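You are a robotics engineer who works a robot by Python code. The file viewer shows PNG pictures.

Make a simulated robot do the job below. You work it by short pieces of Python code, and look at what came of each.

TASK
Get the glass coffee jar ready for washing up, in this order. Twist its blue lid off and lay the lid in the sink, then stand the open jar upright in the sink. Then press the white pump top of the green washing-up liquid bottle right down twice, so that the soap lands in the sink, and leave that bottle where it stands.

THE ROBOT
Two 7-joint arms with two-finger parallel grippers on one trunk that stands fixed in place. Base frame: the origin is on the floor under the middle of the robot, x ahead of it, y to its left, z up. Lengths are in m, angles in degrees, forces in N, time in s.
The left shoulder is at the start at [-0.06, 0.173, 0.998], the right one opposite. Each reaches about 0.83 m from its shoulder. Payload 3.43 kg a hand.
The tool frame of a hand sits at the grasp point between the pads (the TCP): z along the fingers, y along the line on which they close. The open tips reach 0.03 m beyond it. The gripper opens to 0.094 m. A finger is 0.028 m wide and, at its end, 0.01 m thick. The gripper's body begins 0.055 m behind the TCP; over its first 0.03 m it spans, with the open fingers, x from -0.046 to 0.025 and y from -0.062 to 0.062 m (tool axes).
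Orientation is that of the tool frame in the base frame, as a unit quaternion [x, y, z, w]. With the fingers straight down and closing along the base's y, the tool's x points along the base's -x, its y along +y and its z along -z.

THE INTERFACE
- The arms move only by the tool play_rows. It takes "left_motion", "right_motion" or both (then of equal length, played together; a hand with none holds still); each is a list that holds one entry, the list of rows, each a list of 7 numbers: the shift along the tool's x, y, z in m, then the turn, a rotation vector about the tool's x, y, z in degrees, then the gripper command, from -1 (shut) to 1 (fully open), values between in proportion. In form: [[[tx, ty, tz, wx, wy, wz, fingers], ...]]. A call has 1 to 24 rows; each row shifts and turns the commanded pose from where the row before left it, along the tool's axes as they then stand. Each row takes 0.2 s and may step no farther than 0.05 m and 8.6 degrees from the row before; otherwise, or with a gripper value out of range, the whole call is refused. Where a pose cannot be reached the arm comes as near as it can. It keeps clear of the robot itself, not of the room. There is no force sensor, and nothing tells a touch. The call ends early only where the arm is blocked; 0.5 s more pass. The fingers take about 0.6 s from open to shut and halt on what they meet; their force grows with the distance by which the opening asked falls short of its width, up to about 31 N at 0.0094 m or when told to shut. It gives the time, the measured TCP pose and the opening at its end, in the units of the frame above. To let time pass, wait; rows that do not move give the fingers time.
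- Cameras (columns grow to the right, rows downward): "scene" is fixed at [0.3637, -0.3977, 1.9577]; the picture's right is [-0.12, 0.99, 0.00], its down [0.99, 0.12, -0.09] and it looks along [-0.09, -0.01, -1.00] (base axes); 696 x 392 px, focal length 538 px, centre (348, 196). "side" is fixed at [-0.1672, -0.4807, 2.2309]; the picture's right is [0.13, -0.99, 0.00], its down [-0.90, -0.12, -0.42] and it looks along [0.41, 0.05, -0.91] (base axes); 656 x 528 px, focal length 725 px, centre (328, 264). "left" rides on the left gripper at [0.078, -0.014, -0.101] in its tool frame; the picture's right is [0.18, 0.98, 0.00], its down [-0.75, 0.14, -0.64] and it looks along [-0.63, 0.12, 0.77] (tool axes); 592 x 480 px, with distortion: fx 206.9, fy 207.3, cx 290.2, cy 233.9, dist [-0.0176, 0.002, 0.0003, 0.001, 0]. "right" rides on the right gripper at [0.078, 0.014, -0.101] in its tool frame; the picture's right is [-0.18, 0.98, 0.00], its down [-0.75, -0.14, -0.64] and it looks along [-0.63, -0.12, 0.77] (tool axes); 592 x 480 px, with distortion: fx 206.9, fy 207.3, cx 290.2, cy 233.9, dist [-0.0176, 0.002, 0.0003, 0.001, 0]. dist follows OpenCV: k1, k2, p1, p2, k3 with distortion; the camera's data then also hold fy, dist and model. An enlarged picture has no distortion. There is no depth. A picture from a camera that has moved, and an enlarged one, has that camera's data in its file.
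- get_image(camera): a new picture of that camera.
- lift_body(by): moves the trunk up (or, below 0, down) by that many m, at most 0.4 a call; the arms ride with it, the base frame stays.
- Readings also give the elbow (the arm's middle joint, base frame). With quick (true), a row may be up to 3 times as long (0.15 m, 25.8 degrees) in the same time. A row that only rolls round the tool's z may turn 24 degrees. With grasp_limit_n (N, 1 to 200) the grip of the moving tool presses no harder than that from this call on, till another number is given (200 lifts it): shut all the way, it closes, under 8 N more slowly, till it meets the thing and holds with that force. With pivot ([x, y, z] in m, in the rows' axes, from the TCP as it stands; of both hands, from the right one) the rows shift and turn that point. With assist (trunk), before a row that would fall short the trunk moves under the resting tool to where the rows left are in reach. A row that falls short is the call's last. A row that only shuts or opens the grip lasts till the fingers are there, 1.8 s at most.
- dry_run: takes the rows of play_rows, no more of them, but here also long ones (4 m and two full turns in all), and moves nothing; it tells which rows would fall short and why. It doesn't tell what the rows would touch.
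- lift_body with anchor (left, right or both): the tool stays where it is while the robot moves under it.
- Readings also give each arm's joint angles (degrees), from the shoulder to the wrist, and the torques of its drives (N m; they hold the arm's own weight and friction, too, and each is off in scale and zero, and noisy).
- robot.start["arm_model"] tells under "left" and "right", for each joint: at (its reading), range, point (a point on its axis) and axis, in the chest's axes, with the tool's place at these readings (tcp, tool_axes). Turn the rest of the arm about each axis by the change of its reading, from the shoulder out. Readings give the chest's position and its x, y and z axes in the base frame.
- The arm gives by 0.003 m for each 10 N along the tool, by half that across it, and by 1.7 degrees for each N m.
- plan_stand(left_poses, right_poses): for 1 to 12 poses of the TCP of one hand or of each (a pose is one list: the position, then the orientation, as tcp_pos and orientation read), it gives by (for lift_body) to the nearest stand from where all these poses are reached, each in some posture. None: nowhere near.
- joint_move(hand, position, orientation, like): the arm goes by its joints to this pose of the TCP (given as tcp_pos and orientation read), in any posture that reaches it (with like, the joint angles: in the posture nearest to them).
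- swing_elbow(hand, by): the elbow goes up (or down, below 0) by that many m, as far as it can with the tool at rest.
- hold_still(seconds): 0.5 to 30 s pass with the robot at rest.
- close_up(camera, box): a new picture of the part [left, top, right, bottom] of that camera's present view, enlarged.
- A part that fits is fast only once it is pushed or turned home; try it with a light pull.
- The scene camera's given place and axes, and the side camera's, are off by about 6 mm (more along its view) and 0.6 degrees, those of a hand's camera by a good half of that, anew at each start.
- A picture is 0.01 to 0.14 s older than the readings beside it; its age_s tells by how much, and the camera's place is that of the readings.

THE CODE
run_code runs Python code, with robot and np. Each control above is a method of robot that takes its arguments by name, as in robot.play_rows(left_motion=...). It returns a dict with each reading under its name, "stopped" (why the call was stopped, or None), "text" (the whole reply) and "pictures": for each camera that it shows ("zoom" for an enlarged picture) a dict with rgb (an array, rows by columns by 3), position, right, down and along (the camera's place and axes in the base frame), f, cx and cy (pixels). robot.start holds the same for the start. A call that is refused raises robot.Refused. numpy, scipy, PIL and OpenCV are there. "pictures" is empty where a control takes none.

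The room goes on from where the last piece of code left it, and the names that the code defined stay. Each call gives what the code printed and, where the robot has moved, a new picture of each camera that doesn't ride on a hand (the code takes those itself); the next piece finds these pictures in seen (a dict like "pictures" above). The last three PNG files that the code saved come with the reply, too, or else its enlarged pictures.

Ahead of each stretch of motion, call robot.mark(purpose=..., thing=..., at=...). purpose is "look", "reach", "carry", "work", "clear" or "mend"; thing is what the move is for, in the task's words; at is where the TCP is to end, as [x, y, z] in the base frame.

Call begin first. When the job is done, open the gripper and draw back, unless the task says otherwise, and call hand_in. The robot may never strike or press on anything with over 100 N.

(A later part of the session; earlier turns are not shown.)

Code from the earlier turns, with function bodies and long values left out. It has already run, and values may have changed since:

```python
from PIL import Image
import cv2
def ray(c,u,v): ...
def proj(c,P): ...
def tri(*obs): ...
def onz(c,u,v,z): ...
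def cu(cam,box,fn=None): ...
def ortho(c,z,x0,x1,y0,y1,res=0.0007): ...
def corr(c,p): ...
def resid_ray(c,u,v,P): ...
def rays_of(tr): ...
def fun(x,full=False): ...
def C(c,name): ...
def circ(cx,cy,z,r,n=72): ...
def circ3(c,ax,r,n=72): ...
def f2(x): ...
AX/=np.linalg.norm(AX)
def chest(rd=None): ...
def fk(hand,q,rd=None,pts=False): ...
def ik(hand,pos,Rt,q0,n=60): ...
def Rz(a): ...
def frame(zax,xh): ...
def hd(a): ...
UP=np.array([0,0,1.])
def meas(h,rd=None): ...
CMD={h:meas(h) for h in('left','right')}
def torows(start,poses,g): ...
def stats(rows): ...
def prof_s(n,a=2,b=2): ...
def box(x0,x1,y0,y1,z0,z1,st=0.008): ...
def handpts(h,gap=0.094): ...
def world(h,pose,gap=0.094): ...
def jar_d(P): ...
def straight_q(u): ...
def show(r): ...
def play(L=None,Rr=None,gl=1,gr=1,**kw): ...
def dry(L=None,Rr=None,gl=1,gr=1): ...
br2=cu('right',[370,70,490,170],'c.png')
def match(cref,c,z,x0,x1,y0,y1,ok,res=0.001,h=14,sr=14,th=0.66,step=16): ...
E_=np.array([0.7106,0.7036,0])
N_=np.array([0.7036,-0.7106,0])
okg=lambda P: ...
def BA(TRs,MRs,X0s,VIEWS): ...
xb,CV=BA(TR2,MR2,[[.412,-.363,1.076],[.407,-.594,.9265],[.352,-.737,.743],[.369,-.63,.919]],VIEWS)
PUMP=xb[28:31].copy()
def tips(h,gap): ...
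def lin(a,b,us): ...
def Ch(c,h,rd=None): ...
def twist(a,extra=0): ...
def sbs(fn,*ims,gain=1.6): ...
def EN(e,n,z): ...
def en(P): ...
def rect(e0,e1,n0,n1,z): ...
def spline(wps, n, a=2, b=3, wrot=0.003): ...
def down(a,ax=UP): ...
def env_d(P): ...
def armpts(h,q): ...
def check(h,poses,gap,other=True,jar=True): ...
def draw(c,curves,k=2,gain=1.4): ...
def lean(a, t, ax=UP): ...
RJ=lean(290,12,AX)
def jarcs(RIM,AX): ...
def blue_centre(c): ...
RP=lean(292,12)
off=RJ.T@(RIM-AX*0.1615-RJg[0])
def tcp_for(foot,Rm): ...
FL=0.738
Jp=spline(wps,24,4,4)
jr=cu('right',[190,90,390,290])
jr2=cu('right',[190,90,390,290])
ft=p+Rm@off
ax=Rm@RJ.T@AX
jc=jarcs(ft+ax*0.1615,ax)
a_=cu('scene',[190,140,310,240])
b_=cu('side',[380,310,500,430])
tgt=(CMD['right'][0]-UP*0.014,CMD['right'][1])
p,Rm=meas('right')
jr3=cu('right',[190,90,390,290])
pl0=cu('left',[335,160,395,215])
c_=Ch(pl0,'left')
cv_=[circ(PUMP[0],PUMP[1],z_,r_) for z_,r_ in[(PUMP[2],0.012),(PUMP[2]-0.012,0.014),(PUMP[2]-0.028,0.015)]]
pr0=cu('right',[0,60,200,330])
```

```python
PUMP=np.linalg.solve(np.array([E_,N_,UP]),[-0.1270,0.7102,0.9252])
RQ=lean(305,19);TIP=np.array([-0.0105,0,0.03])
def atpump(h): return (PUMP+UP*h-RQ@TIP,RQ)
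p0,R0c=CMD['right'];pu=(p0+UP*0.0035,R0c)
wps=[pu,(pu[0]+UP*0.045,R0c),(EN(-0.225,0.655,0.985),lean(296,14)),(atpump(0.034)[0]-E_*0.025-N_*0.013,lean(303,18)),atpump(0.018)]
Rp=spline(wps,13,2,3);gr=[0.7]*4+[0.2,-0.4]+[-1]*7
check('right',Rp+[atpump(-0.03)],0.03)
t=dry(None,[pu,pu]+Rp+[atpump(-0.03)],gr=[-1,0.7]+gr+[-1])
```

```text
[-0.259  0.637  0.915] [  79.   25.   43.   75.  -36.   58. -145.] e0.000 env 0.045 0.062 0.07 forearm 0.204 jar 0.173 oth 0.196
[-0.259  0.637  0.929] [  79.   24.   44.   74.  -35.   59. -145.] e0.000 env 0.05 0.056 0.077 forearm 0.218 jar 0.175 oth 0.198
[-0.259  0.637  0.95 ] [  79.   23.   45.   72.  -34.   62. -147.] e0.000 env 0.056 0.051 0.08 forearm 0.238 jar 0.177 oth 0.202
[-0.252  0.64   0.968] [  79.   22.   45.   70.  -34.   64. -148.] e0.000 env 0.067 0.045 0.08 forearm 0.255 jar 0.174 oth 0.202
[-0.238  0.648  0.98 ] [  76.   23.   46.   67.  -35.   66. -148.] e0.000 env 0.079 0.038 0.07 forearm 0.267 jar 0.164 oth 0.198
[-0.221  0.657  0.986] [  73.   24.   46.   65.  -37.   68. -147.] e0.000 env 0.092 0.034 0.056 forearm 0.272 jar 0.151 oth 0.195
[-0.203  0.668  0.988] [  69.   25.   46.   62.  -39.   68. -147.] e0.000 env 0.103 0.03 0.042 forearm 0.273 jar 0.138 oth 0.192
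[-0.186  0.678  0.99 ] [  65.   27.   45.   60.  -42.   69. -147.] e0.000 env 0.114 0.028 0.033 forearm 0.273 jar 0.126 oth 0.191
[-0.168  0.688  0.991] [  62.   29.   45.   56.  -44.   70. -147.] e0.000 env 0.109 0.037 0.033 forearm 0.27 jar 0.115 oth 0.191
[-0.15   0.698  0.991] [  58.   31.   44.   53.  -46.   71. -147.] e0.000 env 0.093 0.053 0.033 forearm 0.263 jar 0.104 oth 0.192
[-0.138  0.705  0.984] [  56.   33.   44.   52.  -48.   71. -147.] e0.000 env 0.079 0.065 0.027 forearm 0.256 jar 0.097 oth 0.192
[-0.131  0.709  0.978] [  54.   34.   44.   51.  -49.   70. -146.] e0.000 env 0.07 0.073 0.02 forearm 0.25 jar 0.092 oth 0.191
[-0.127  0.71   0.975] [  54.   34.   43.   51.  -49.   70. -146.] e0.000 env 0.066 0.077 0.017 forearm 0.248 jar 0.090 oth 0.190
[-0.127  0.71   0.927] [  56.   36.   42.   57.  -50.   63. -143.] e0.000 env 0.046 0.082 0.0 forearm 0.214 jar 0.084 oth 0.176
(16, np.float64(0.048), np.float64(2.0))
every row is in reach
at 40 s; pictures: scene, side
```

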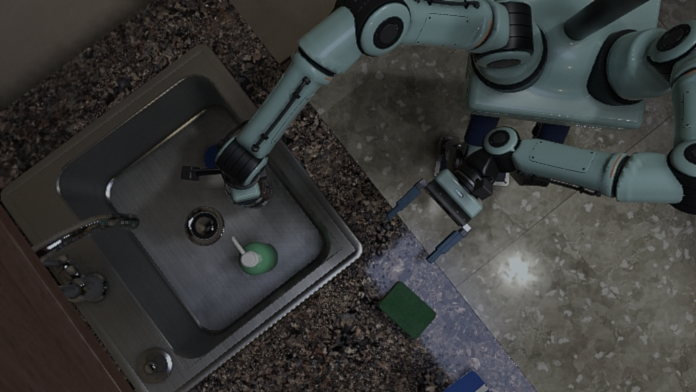

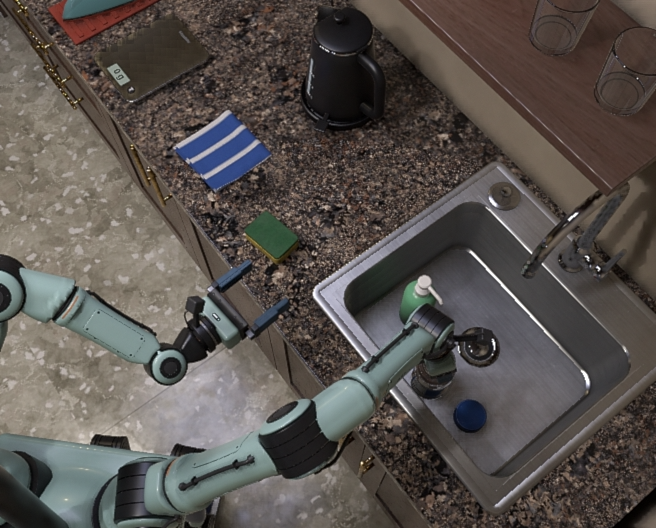

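```python
wps=[pu,(pu[0]+UP*0.045,R0c),(EN(-0.215,0.643,0.98),lean(296,14)),(EN(-0.152,0.685,0.984),lean(303,18)),atpump(0.016)]
Rp=spline(wps,13,2,3)
check('right',Rp,0.03)
t=dry(None,[pu,pu]+Rp,gr=[-1,0.7]+gr)
if t=='every row is in reach':
    robot.mark(purpose='clear',thing='open coffee jar in the sink',at=[float(a) for a in pu[0]])
    r=play(None,[pu,pu],gr=[-1,0.7])
    robot.mark(purpose='reach',thing='white pump top of the washing-up liquid bottle',at=[float(a) for a in atpump(0)[0]])
    r=play(None,Rp,gr=gr)
    pl1=cu('left',[320,130,420,215]);pr1=cu('right',[230,120,350,240])
    p,Rm=meas('right');cv_=[circ(PUMP[0],PUMP[1],PUMP[2],0.011),p+np.array([[-.0105,-.01,.03],[-.0105,.01,.03],[.0105,.01,.03],[.0105,-.01,.03],[-.0105,-.01,.03]])@Rm.T]
    Image.fromarray(draw(Ch(pl1,'left'),cv_,gain=1.3)).save('a.png');Image.fromarray(draw(Ch(pr1,'right'),cv_,gain=1.5)).save('b.png')
```

```text
[-0.259  0.637  0.915] [  79.   25.   43.   75.  -36.   58. -145.] e0.000 env 0.045 0.062 0.07 forearm 0.204 jar 0.173 oth 0.196
[-0.259  0.637  0.929] [  79.   24.   44.   74.  -35.   59. -145.] e0.000 env 0.05 0.056 0.077 forearm 0.218 jar 0.175 oth 0.198
[-0.259  0.637  0.949] [  79.   23.   45.   72.  -34.   62. -147.] e0.000 env 0.056 0.052 0.08 forearm 0.238 jar 0.177 oth 0.202
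[-0.25   0.638  0.966] [  79.   22.   46.   71.  -33.   64. -147.] e0.000 env 0.064 0.048 0.078 forearm 0.253 jar 0.171 oth 0.198
[-0.232  0.64   0.975] [  77.   21.   46.   71.  -34.   64. -147.] e0.000 env 0.07 0.048 0.067 forearm 0.262 jar 0.155 oth 0.188
[-0.213  0.644  0.98 ] [  74.   21.   46.   71.  -36.   65. -145.] e0.000 env 0.077 0.051 0.053 forearm 0.266 jar 0.139 oth 0.178
[-0.194  0.652  0.982] [  71.   22.   46.   70.  -38.   65. -145.] e0.000 env 0.086 0.049 0.039 forearm 0.268 jar 0.124 oth 0.173
[-0.178  0.664  0.983] [  68.   24.   46.   67.  -41.   66. -144.] e0.000 env 0.098 0.046 0.03 forearm 0.268 jar 0.112 oth 0.173
[-0.162  0.676  0.984] [  64.   27.   46.   63.  -43.   67. -144.] e0.000 env 0.1 0.049 0.026 forearm 0.267 jar 0.103 oth 0.176
[-0.147  0.69   0.983] [  60.   29.   45.   59.  -46.   68. -145.] e0.000 env 0.087 0.059 0.025 forearm 0.264 jar 0.095 oth 0.181
[-0.136  0.7    0.979] [  57.   32.   44.   55.  -48.   69. -145.] e0.000 env 0.076 0.068 0.021 forearm 0.257 jar 0.091 oth 0.185
[-0.13   0.707  0.975] [  55.   34.   44.   53.  -49.   70. -146.] e0.000 env 0.068 0.074 0.017 forearm 0.25 jar 0.090 oth 0.188
[-0.127  0.71   0.973] [  54.   35.   44.   51.  -50.   70. -146.] e0.000 env 0.065 0.078 0.015 forearm 0.247 jar 0.090 oth 0.190
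(15, np.float64(0.0203), np.float64(2.27))
every row is in reach
stopped None t 40.7
left [ 0.3146 -0.2839  1.0018] err mm [-0.9 -1.6 -0.4] deg [ 0.2 -0.2 -0.1] gap 0.094 
  q [-28.8, 51.9, 34.1, 115.5, 16.0, -69.6, 130.7] tau [-4.58, -13.11, 5.67, -3.69, -0.82, -0.71, -0.01] el [0.1994, 0.0928, 1.1768]
right [ 0.2632 -0.6328  0.9055] err mm [-0.9  1.8 -3.1] deg [-0.1 -0.  -0. ] gap 0.0801 
  q [78.8, 25.4, 43.1, 76.4, -36.4, 56.1, -143.7] tau [-0.92, -15.64, 3.02, -5.69, -0.17, -0.16, 0.06] el [0.0257, -0.4157, 1.1981]
chest [-0.0887, 0.0003, 1.0025]
stopped None t 43.7
left [ 0.3147 -0.2841  1.0018] err mm [-0.8 -1.8 -0.4] deg [ 0.1 -0.2 -0. ] gap 0.094 
  q [-28.8, 51.9, 34.1, 115.5, 16.0, -69.6, 130.7] tau [-4.5, -12.85, 5.64, -3.63, -0.85, -0.7, 0.0] el [0.1994, 0.0928, 1.1768]
right [ 0.4085 -0.5936  0.9735] err mm [-1.   0.6  0.5] deg [0.1 0.2 0. ] gap 0.0002 
  q [54.2, 34.4, 44.0, 51.3, -49.5, 70.2, -146.0] tau [-3.54, -17.96, 2.96, -5.31, -0.43, -0.26, 0.07] el [0.1067, -0.3994, 1.1599]
chest [-0.0885, 0.0001, 1.0026]
at 44 s; pictures: scene, side, a.png, b.png
```

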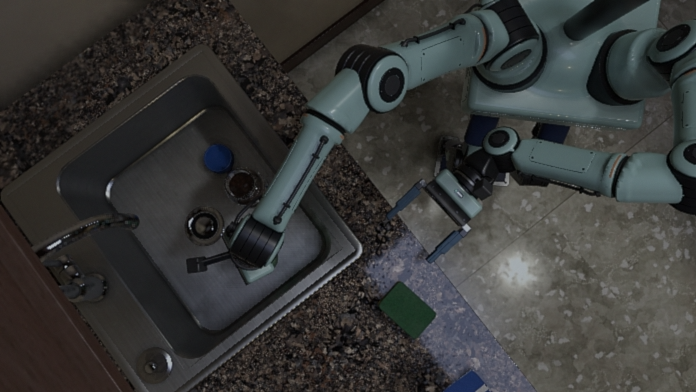

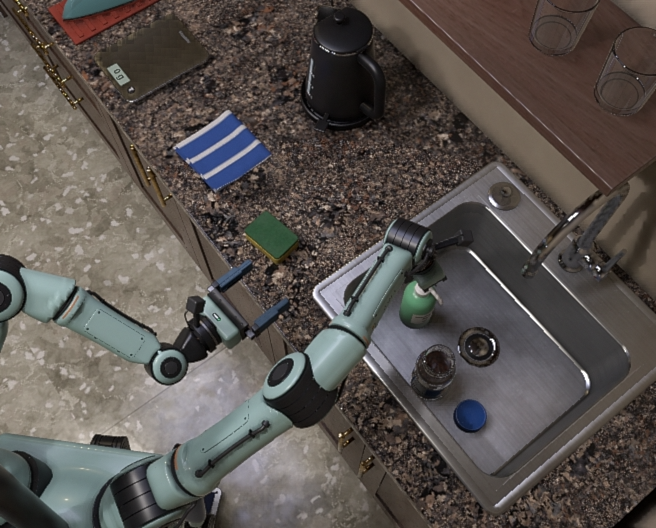

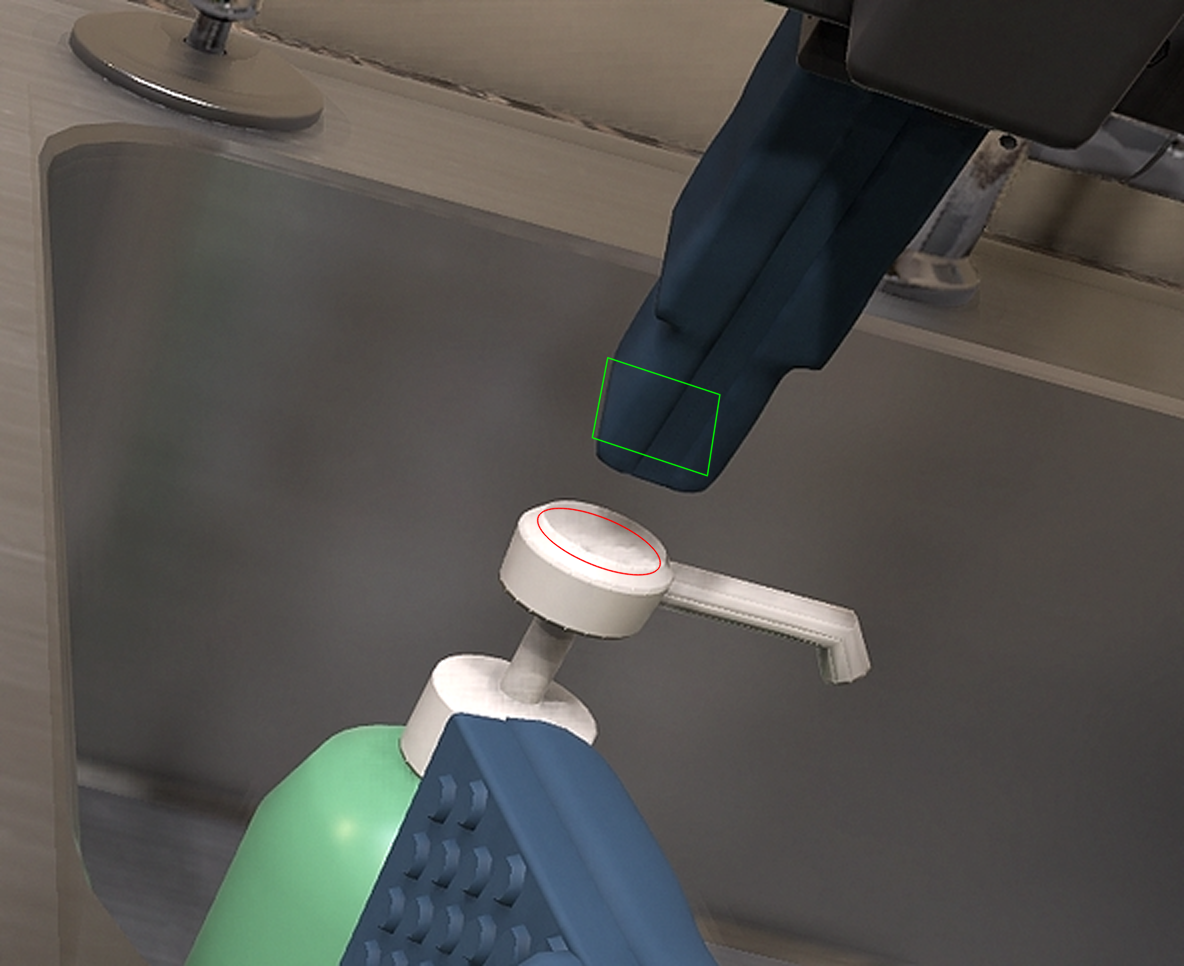

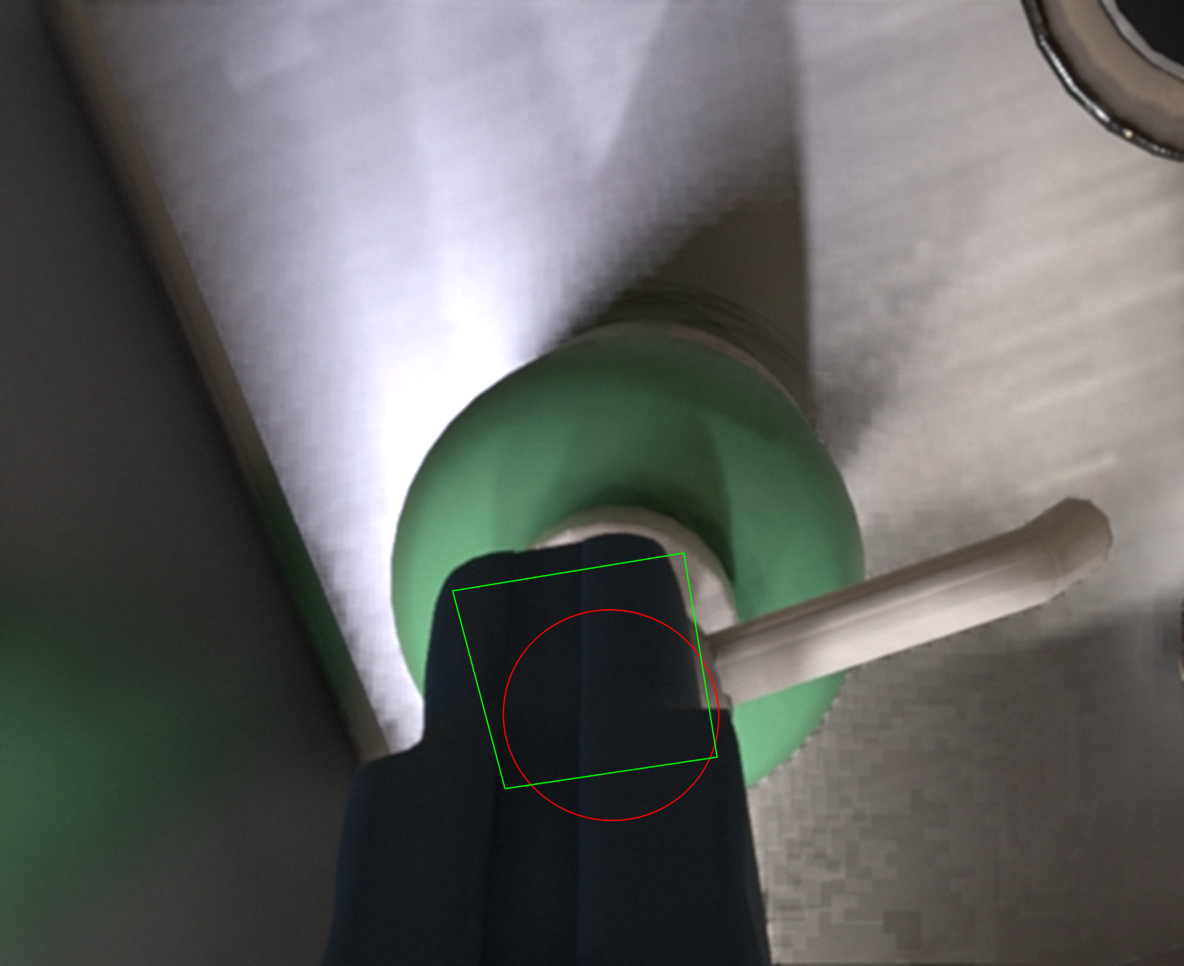

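```python
PUMP=PUMP+hd(305)*0.0012
robot.mark(purpose='work',thing='white pump top, first press',at=[float(a) for a in atpump(-0.021)[0]])
r=play(None,[atpump(h_) for h_ in(0.009,0.002,-0.005,-0.012,-0.018,-0.021)],gr=-1)
def hgt(): p,Rm=meas('right');return (p+Rm@TIP-PUMP)
print('tip rel',hgt())
pl2=cu('left',[320,130,420,215]);pr2=cu('right',[230,120,350,240])
sbs('a.png',pl1['rgb'],pl2['rgb'],gain=1.3);sbs('b.png',pr1['rgb'],pr2['rgb'],gain=1.4)
```

```text
stopped None t 45.2
left [ 0.3116 -0.2826  1.0018] err mm [-3.9 -0.3 -0.4] deg [ 0.  -0.2 -0.1] gap 0.094 
  q [-28.8, 51.9, 34.1, 115.5, 16.0, -69.7, 130.7] tau [-4.54, -12.56, 5.69, -3.64, -0.82, -0.71, 0.0] el [0.1994, 0.0928, 1.1768]
right [ 0.4102 -0.5936  0.9469] err mm [-0.   1.5 10.9] deg [-0.7 -0.3  0.1] gap 0.0002 
  q [55.3, 35.2, 42.9, 55.5, -50.3, 65.1, -143.8] tau [-1.63, -6.21, 0.71, 0.97, 0.83, 0.47, 0.19] el [0.1062, -0.4048, 1.1535]
chest [-0.09, 0.0013, 1.0037]
tip rel [ 0.0001  0.0012 -0.0101]
at 46 s; pictures: scene, side, a.png, b.png
```

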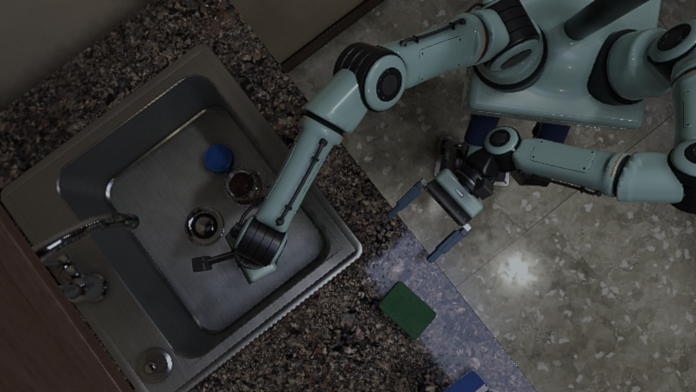

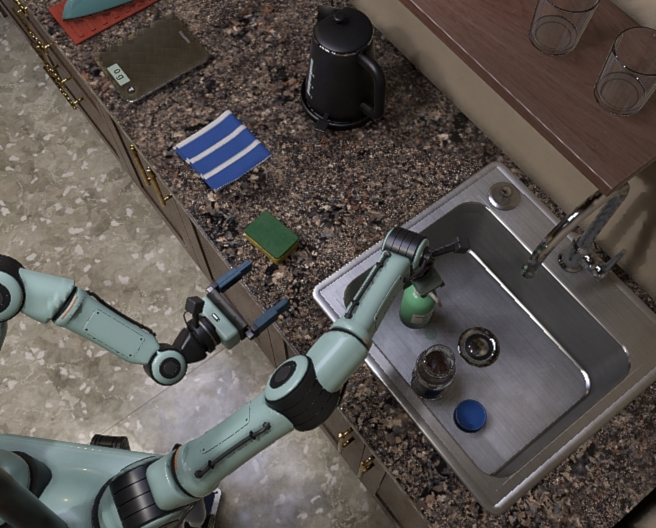

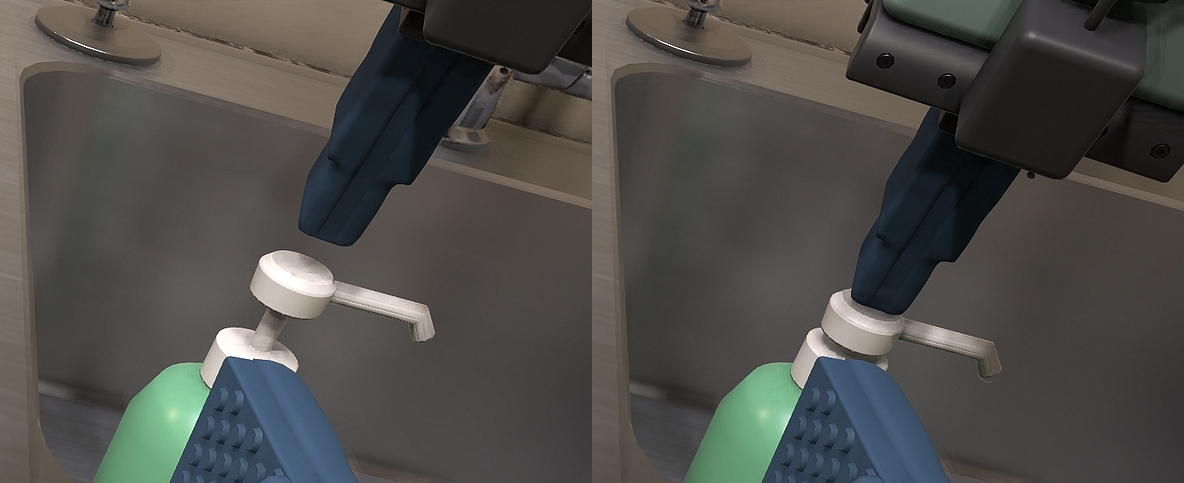

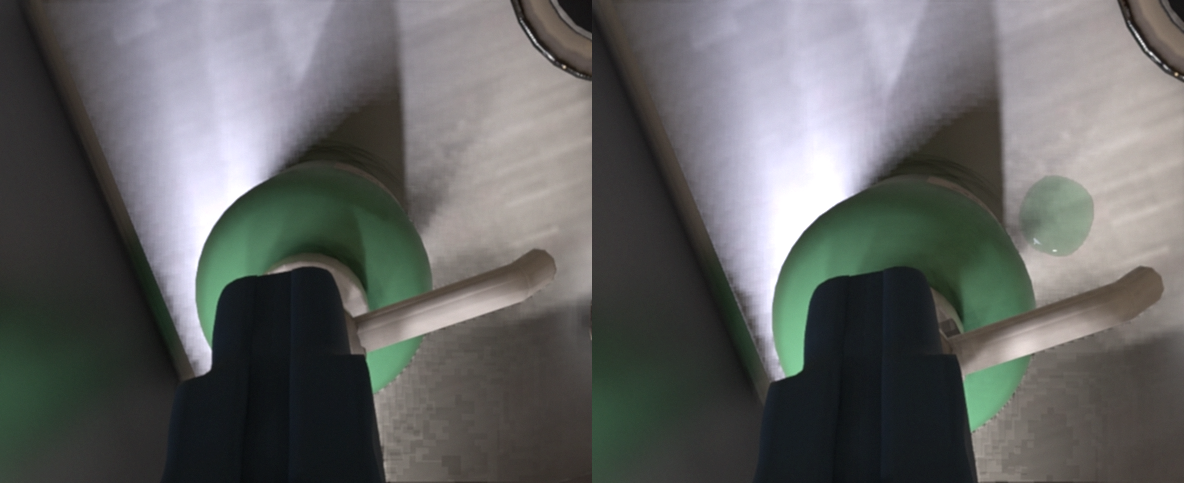

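```python
r=play(None,[atpump(h_) for h_ in(-0.025,-0.028)],gr=-1)
print('tip rel',hgt())
pl3=cu('left',[320,130,420,215]);pr3=cu('right',[230,120,350,240])
def crop(c): return cv2.resize(c['rgb'][230:410,180:450],None,fx=2.5,fy=2.5,interpolation=cv2.INTER_CUBIC)
sbs('a.png',crop(pl2),crop(pl3),gain=1.2);sbs('b.png',pr2['rgb'],pr3['rgb'],gain=1.4)
```

```text
stopped None t 46.3
left [ 0.3128 -0.2819  1.0019] err mm [-2.7  0.4 -0.3] deg [ 0.  -0.2 -0.1] gap 0.094 
  q [-28.8, 51.9, 34.1, 115.5, 16.0, -69.6, 130.7] tau [-4.54, -12.64, 5.68, -3.64, -0.82, -0.71, 0.0] el [0.1994, 0.0928, 1.1768]
right [ 0.4101 -0.5936  0.9468] err mm [-0.1  1.5 17.8] deg [-0.8 -0.7 -0. ] gap 0.0002 
  q [55.4, 35.2, 42.8, 55.7, -50.3, 64.7, -143.8] tau [-0.91, -0.66, -0.85, 3.03, 0.89, 0.58, 0.17] el [0.1062, -0.4048, 1.1535]
chest [-0.0912, 0.0012, 1.0003]
tip rel [ 0.0003  0.0011 -0.0102]
at 46 s; pictures: scene, side, a.png, b.png
```

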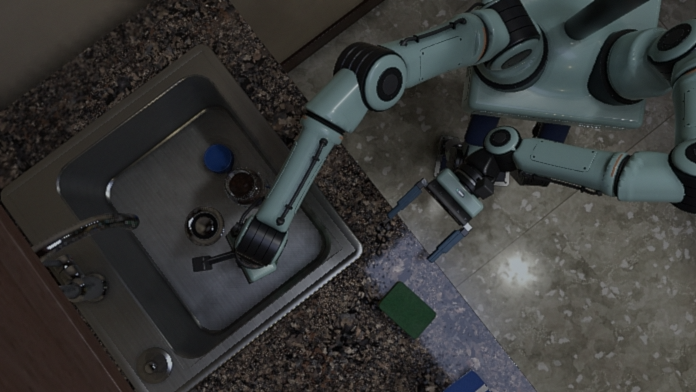

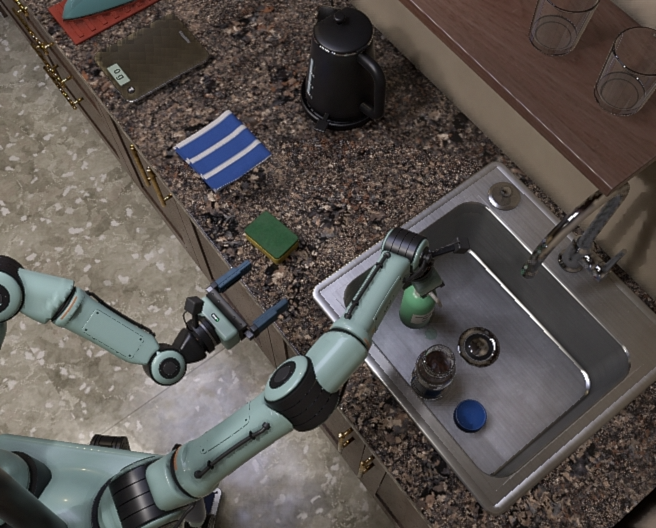

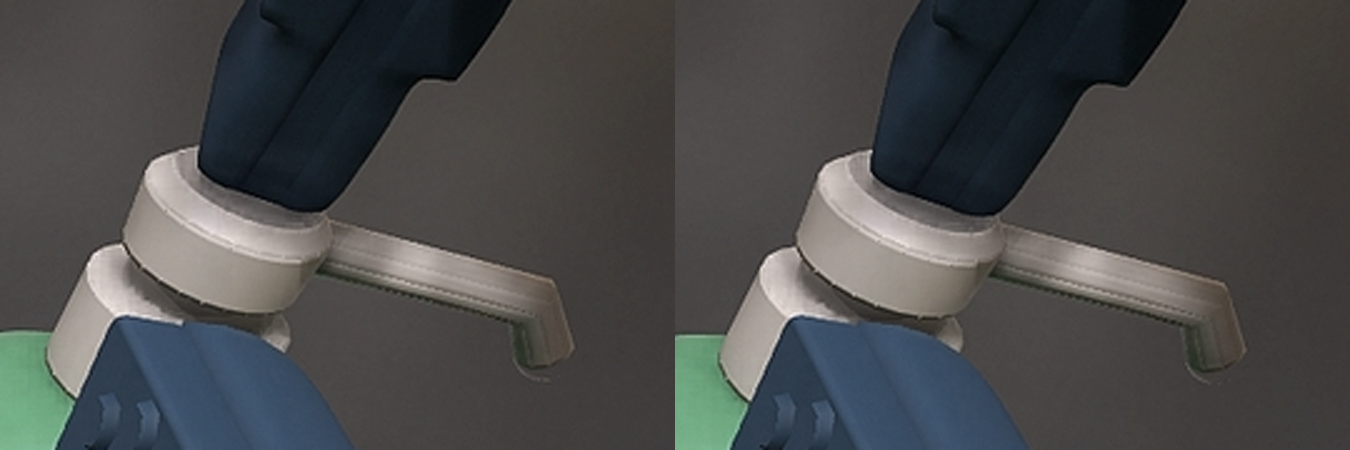

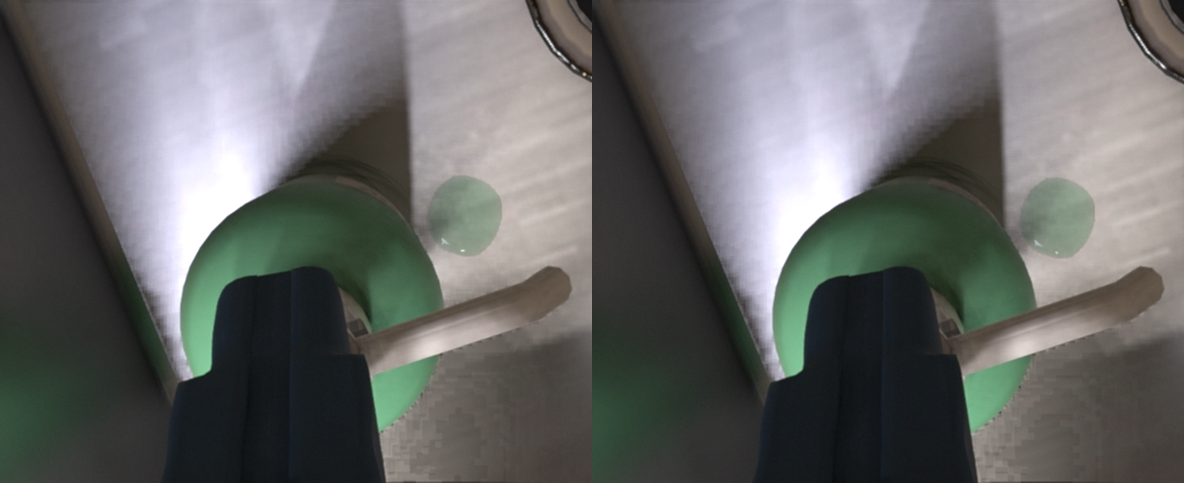

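```python
robot.mark(purpose='work',thing='white pump top, let it rise',at=[float(a) for a in atpump(0.013)[0]])
r=play(None,[atpump(h_) for h_ in(-0.02,-0.009,0.002,0.010,0.013)],gr=-1)
print('tip rel',hgt())
pl4=cu('left',[320,130,420,215]);pr4=cu('right',[230,120,350,240])
sbs('a.png',crop(pl1),crop(pl4),gain=1.2);sbs('b.png',pr1['rgb'],pr4['rgb'],gain=1.4)
```

```text
stopped None t 47.6
left [ 0.3139 -0.2841  1.0013] err mm [-1.6 -1.8 -0.9] deg [ 0.2 -0.2 -0.1] gap 0.094 
  q [-28.8, 51.9, 34.1, 115.5, 16.0, -69.6, 130.6] tau [-4.51, -12.53, 5.6, -3.55, -0.83, -0.73, 0.0] el [0.1994, 0.0928, 1.1768]
right [ 0.4118 -0.5937  0.9699] err mm [ 1.6  1.4 -0.1] deg [0.1 0.1 0. ] gap 0.0002 
  q [53.6, 34.7, 42.8, 51.3, -49.0, 69.5, -146.0] tau [-3.53, -18.87, 3.13, -5.38, -0.3, -0.25, 0.06] el [0.1081, -0.3993, 1.1613]
chest [-0.0894, -0.0003, 1.0035]
tip rel [0.0015 0.0015 0.0129]
at 48 s; pictures: scene, side, a.png, b.png
```

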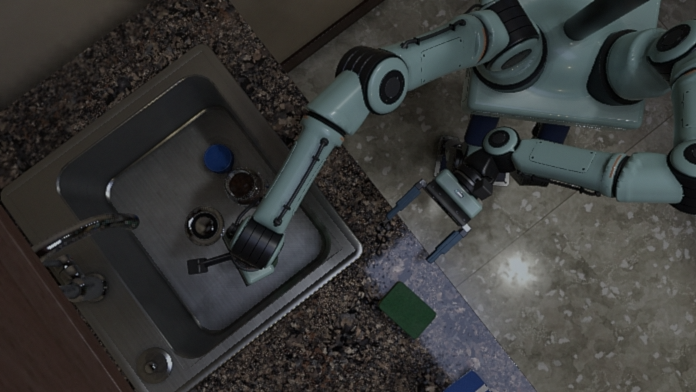

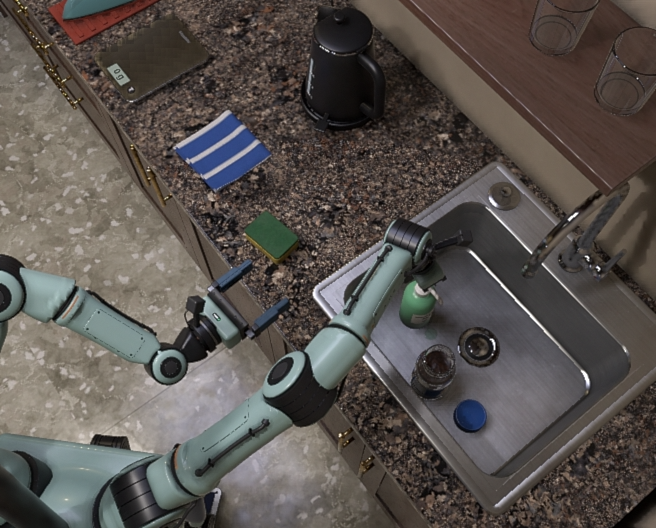

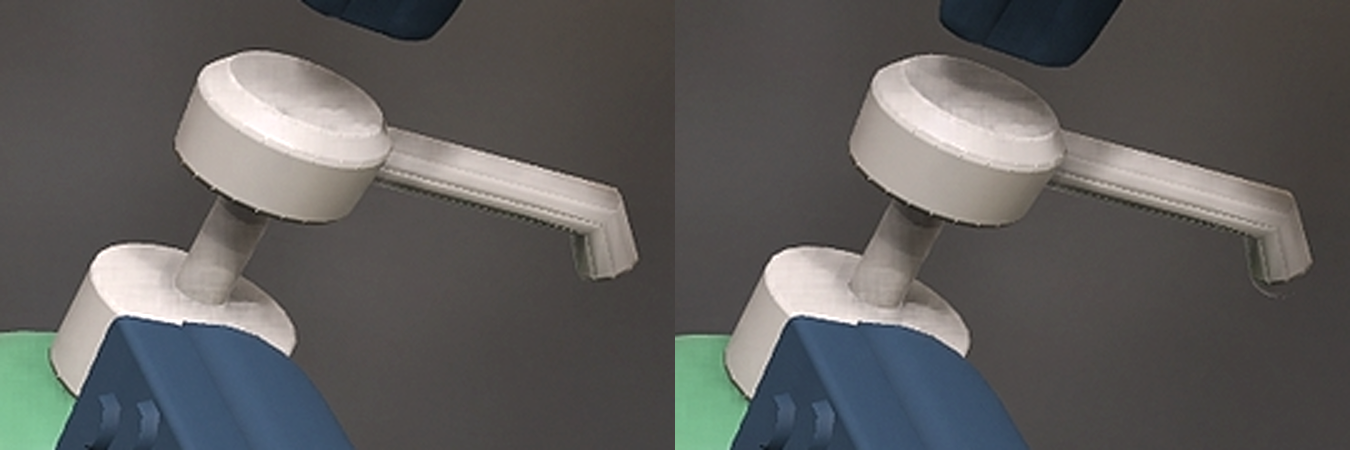

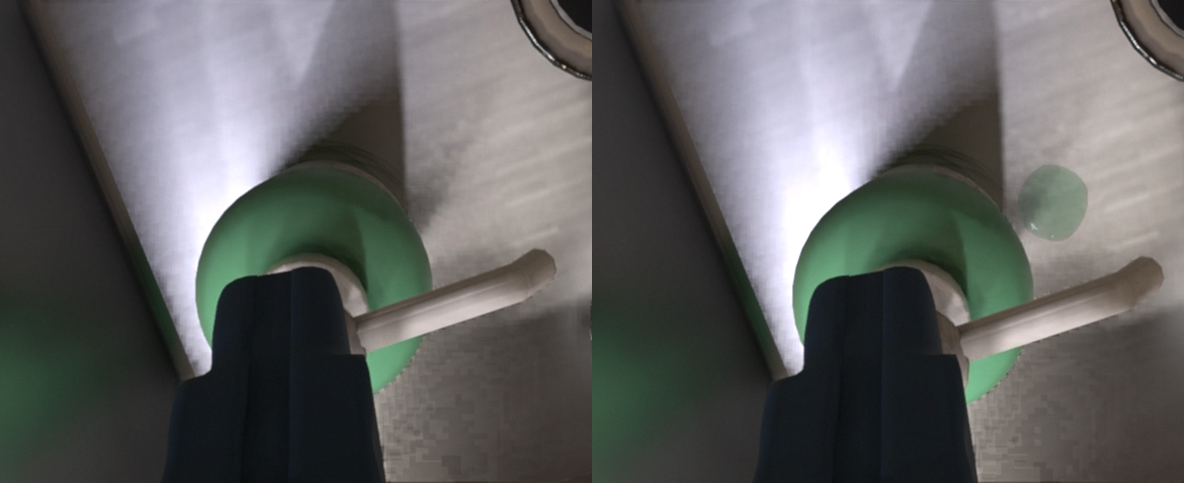

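```python
robot.mark(purpose='work',thing='white pump top, second press',at=[float(a) for a in atpump(-0.011)[0]])
r=play(None,[atpump(h_) for h_ in(0.008,0.001,-0.006,-0.013,-0.020,-0.025)],gr=-1)
print('tip rel',hgt())
pl5=cu('left',[320,130,420,215]);pr5=cu('right',[230,120,350,240])
sbs('a.png',crop(pl3),crop(pl5),gain=1.2);sbs('b.png',pr3['rgb'],pr5['rgb'],gain=1.4)
```

```text
stopped None t 49.2
left [ 0.3132 -0.2816  1.003 ] err mm [-2.3  0.7  0.8] deg [ 0.  -0.4 -0. ] gap 0.094 
  q [-28.8, 51.9, 34.1, 115.5, 16.0, -69.7, 130.7] tau [-4.55, -12.41, 5.6, -3.61, -0.84, -0.75, 0.01] el [0.1994, 0.0928, 1.1768]
right [ 0.4111 -0.5931  0.9468] err mm [ 0.9  2.  14.8] deg [-0.4 -0.9  0.1] gap 0.0002 
  q [55.0, 35.0, 41.9, 55.6, -49.3, 64.4, -144.0] tau [0.38, -4.04, -1.26, 1.3, 0.18, 0.59, 0.14] el [0.1039, -0.4078, 1.1559]
chest [-0.0909, 0.0017, 1.0018]
tip rel [ 0.0014  0.0018 -0.0102]
at 49 s; pictures: scene, side, a.png, b.png
```

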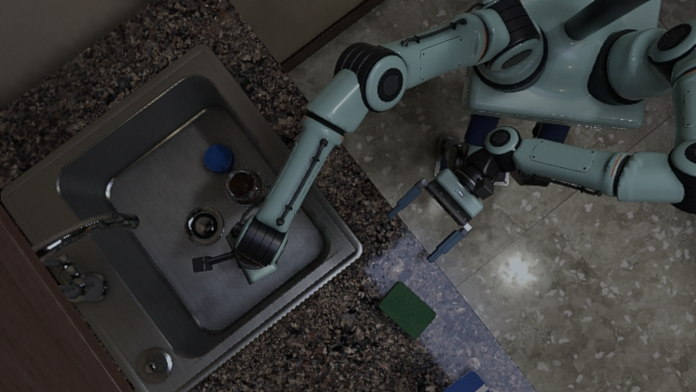

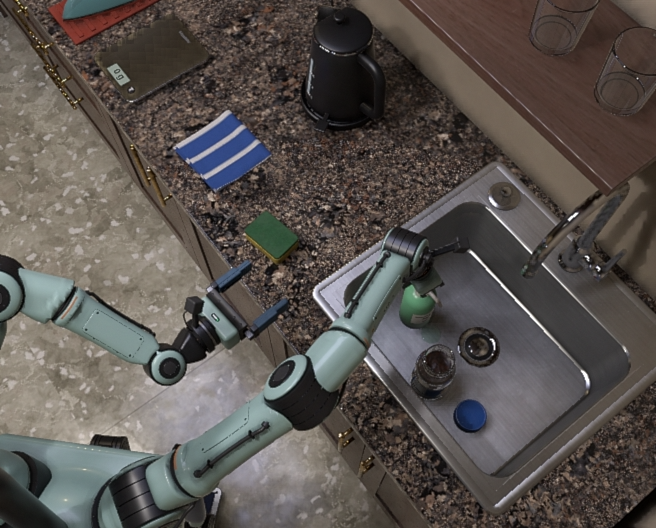

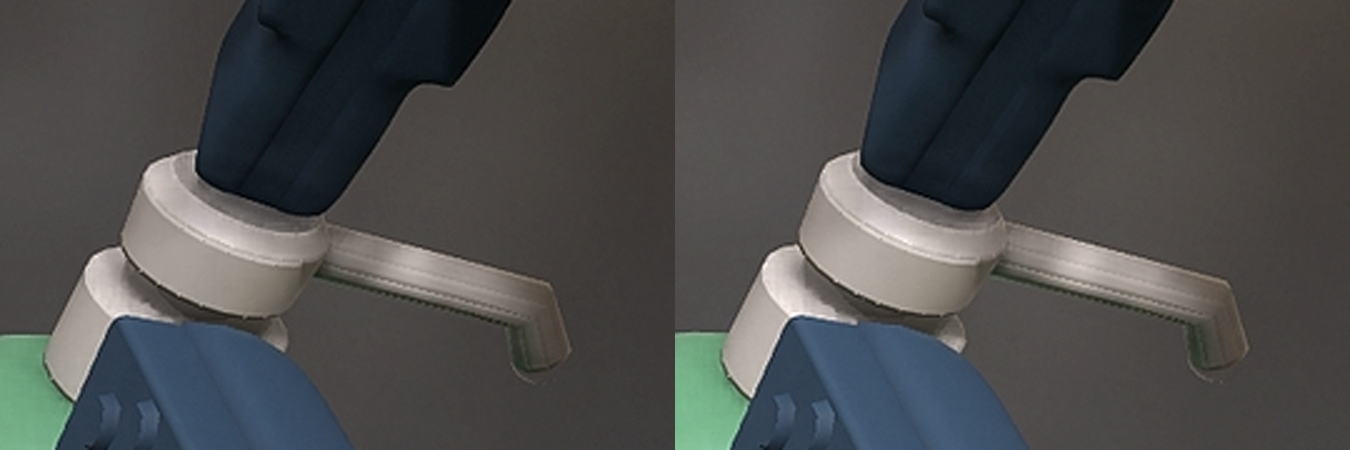

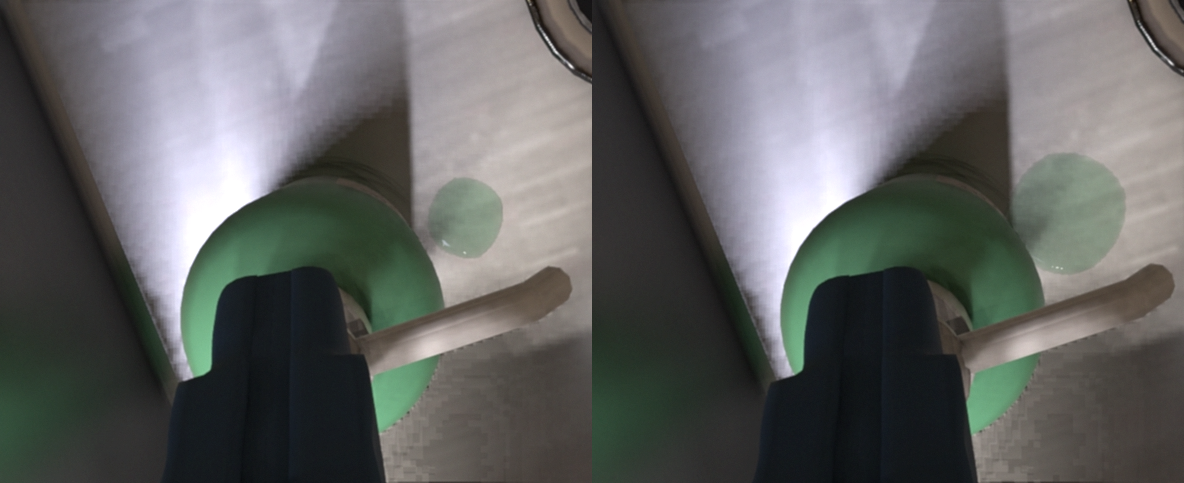

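```python
END=(EN(-0.16,0.545,1.11),lean(300,15))
Rp=[atpump(-0.016),atpump(-0.004)]+spline([atpump(-0.004),atpump(0.04),(EN(-0.135,0.66,1.055),lean(303,18)),END],9,1,3)
gr=[-1]*4+[-0.4,0.3]+[1]*5
check('right',Rp,0.094)
t=dry(None,Rp,gr=gr)
if t=='every row is in reach':
    robot.mark(purpose='clear',thing='washing-up liquid bottle',at=[float(a) for a in END[0]])
    r=play(None,Rp,gr=gr)
    a_=cu('side',[370,250,530,450],'a.png');b_=robot.get_image(camera='right')['pictures']['right']
    Image.fromarray(draw(Ch(b_,'right'),[circ(PUMP[0],PUMP[1],0.9252,0.0135)],gain=1.5)).save('b.png')
    pl6=cu('left',[320,130,420,215]);sbs('c.png',crop(pl1),crop(pl6),gain=1.2)
```

```text
[-0.127  0.712  0.941] [  54.   36.   42.   54.  -49.   66. -145.] e0.000 env 0.022 0.08 0.011 forearm 0.224 jar 0.089 oth 0.182
[-0.127  0.712  0.953] [  54.   36.   42.   52.  -49.   67. -146.] e0.000 env 0.029 0.079 0.011 forearm 0.234 jar 0.090 oth 0.185
[-0.127  0.712  0.971] [  53.   35.   42.   49.  -49.   70. -147.] e0.000 env 0.037 0.077 0.017 forearm 0.243 jar 0.091 oth 0.190
[-0.128  0.709  1.007] [  50.   35.   43.   43.  -49.   76. -149.] e0.000 env 0.066 0.075 0.051 forearm 0.253 jar 0.098 oth 0.201
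[-0.131  0.686  1.035] [  54.   29.   44.   50.  -46.   77. -147.] e0.000 env 0.093 0.075 0.078 forearm 0.283 jar 0.093 oth 0.190
[-0.135  0.657  1.057] [  59.   22.   46.   58.  -42.   76. -145.] e0.000 env 0.115 0.082 0.102 forearm 0.314 jar 0.085 oth 0.174
[-0.141  0.627  1.077] [  65.   15.   47.   64.  -36.   75. -145.] e0.000 env 0.136 0.097 0.128 forearm 0.341 jar 0.086 oth 0.163
[-0.148  0.596  1.093] [  71.    7.   48.   71.  -29.   74. -147.] e0.000 env 0.146 0.117 0.152 forearm 0.365 jar 0.093 oth 0.155
[-0.154  0.571  1.103] [  76.    1.   47.   76.  -21.   73. -151.] e0.000 env 0.155 0.136 0.169 forearm 0.38 jar 0.092 oth 0.148
[-0.158  0.554  1.108] [  79.   -4.   45.   79.  -16.   72. -154.] e0.000 env 0.16 0.15 0.181 forearm 0.388 jar 0.095 oth 0.138
[-0.16   0.545  1.11 ] [  79.   -6.   44.   81.  -13.   71. -156.] e0.000 env 0.162 0.158 0.187 forearm 0.391 jar 0.097 oth 0.134
(11, np.float64(0.0365), np.float64(1.24))
every row is in reach
stopped None t 52.2
left [ 0.3143 -0.2851  1.0009] err mm [-1.2 -2.8 -1.3] deg [ 0.2 -0.2 -0.1] gap 0.094 
  q [-28.8, 51.8, 34.1, 115.5, 16.1, -69.5, 130.6] tau [-4.52, -12.94, 5.65, -3.57, -0.82, -0.69, -0.01] el [0.1949, 0.0953, 1.1774]
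right [ 0.2699 -0.4991  1.1075] err mm [ 0.1  0.8 -2.5] deg [-0.1 -0.3 -0.2] gap 0.094 
  q [77.8, -6.7, 42.0, 82.0, -12.6, 70.4, -155.7] tau [-1.71, -10.01, 0.3, -6.11, -0.15, -0.41, 0.15] el [0.0041, -0.2708, 1.3014]
chest [-0.0891, -0.0003, 1.0019]
at 52 s; pictures: scene, side, a.png, b.png, c.png
```

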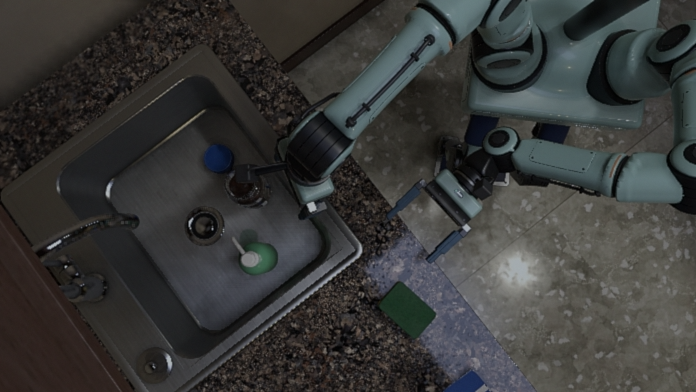

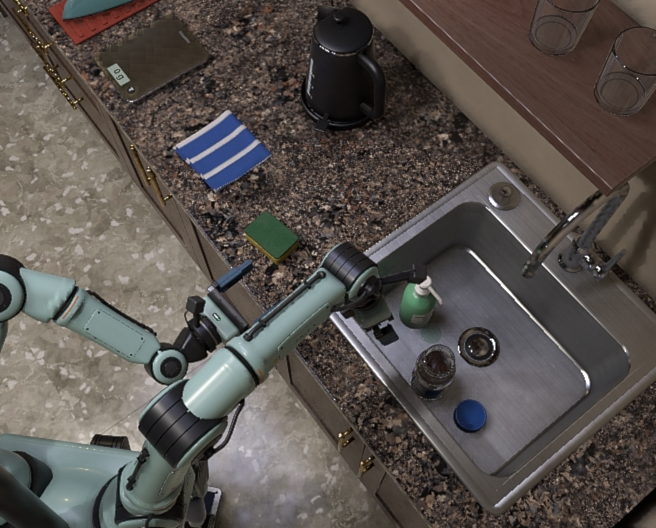

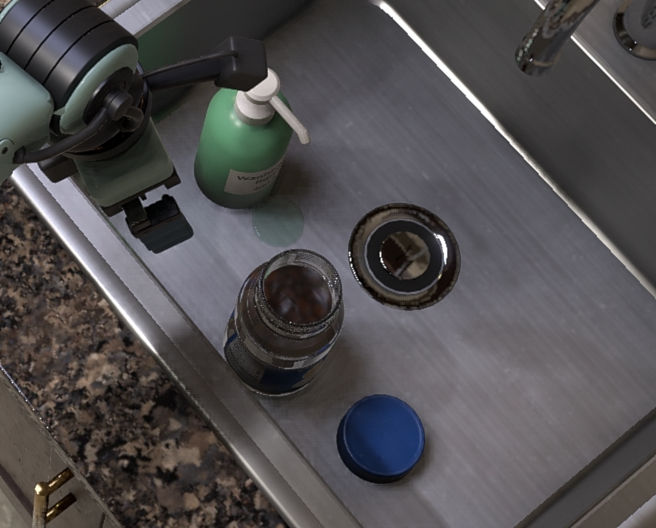

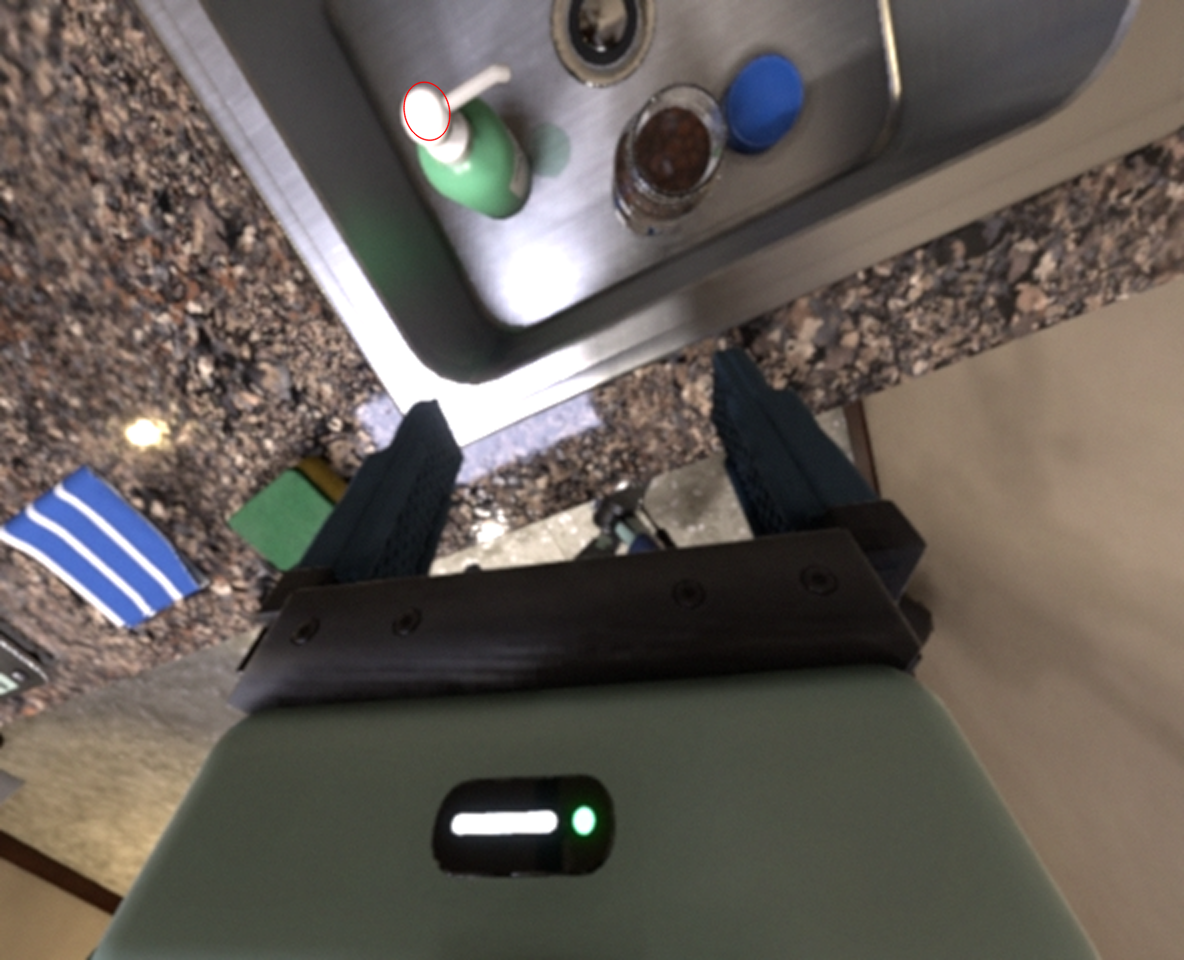

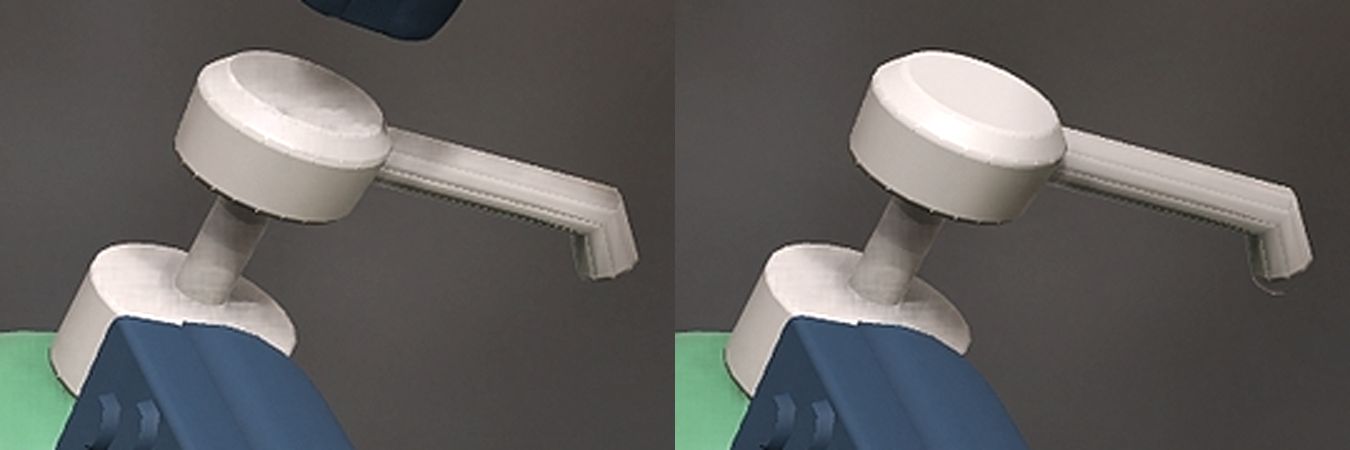

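Request:
hand_in()

```text
Handed in.
```

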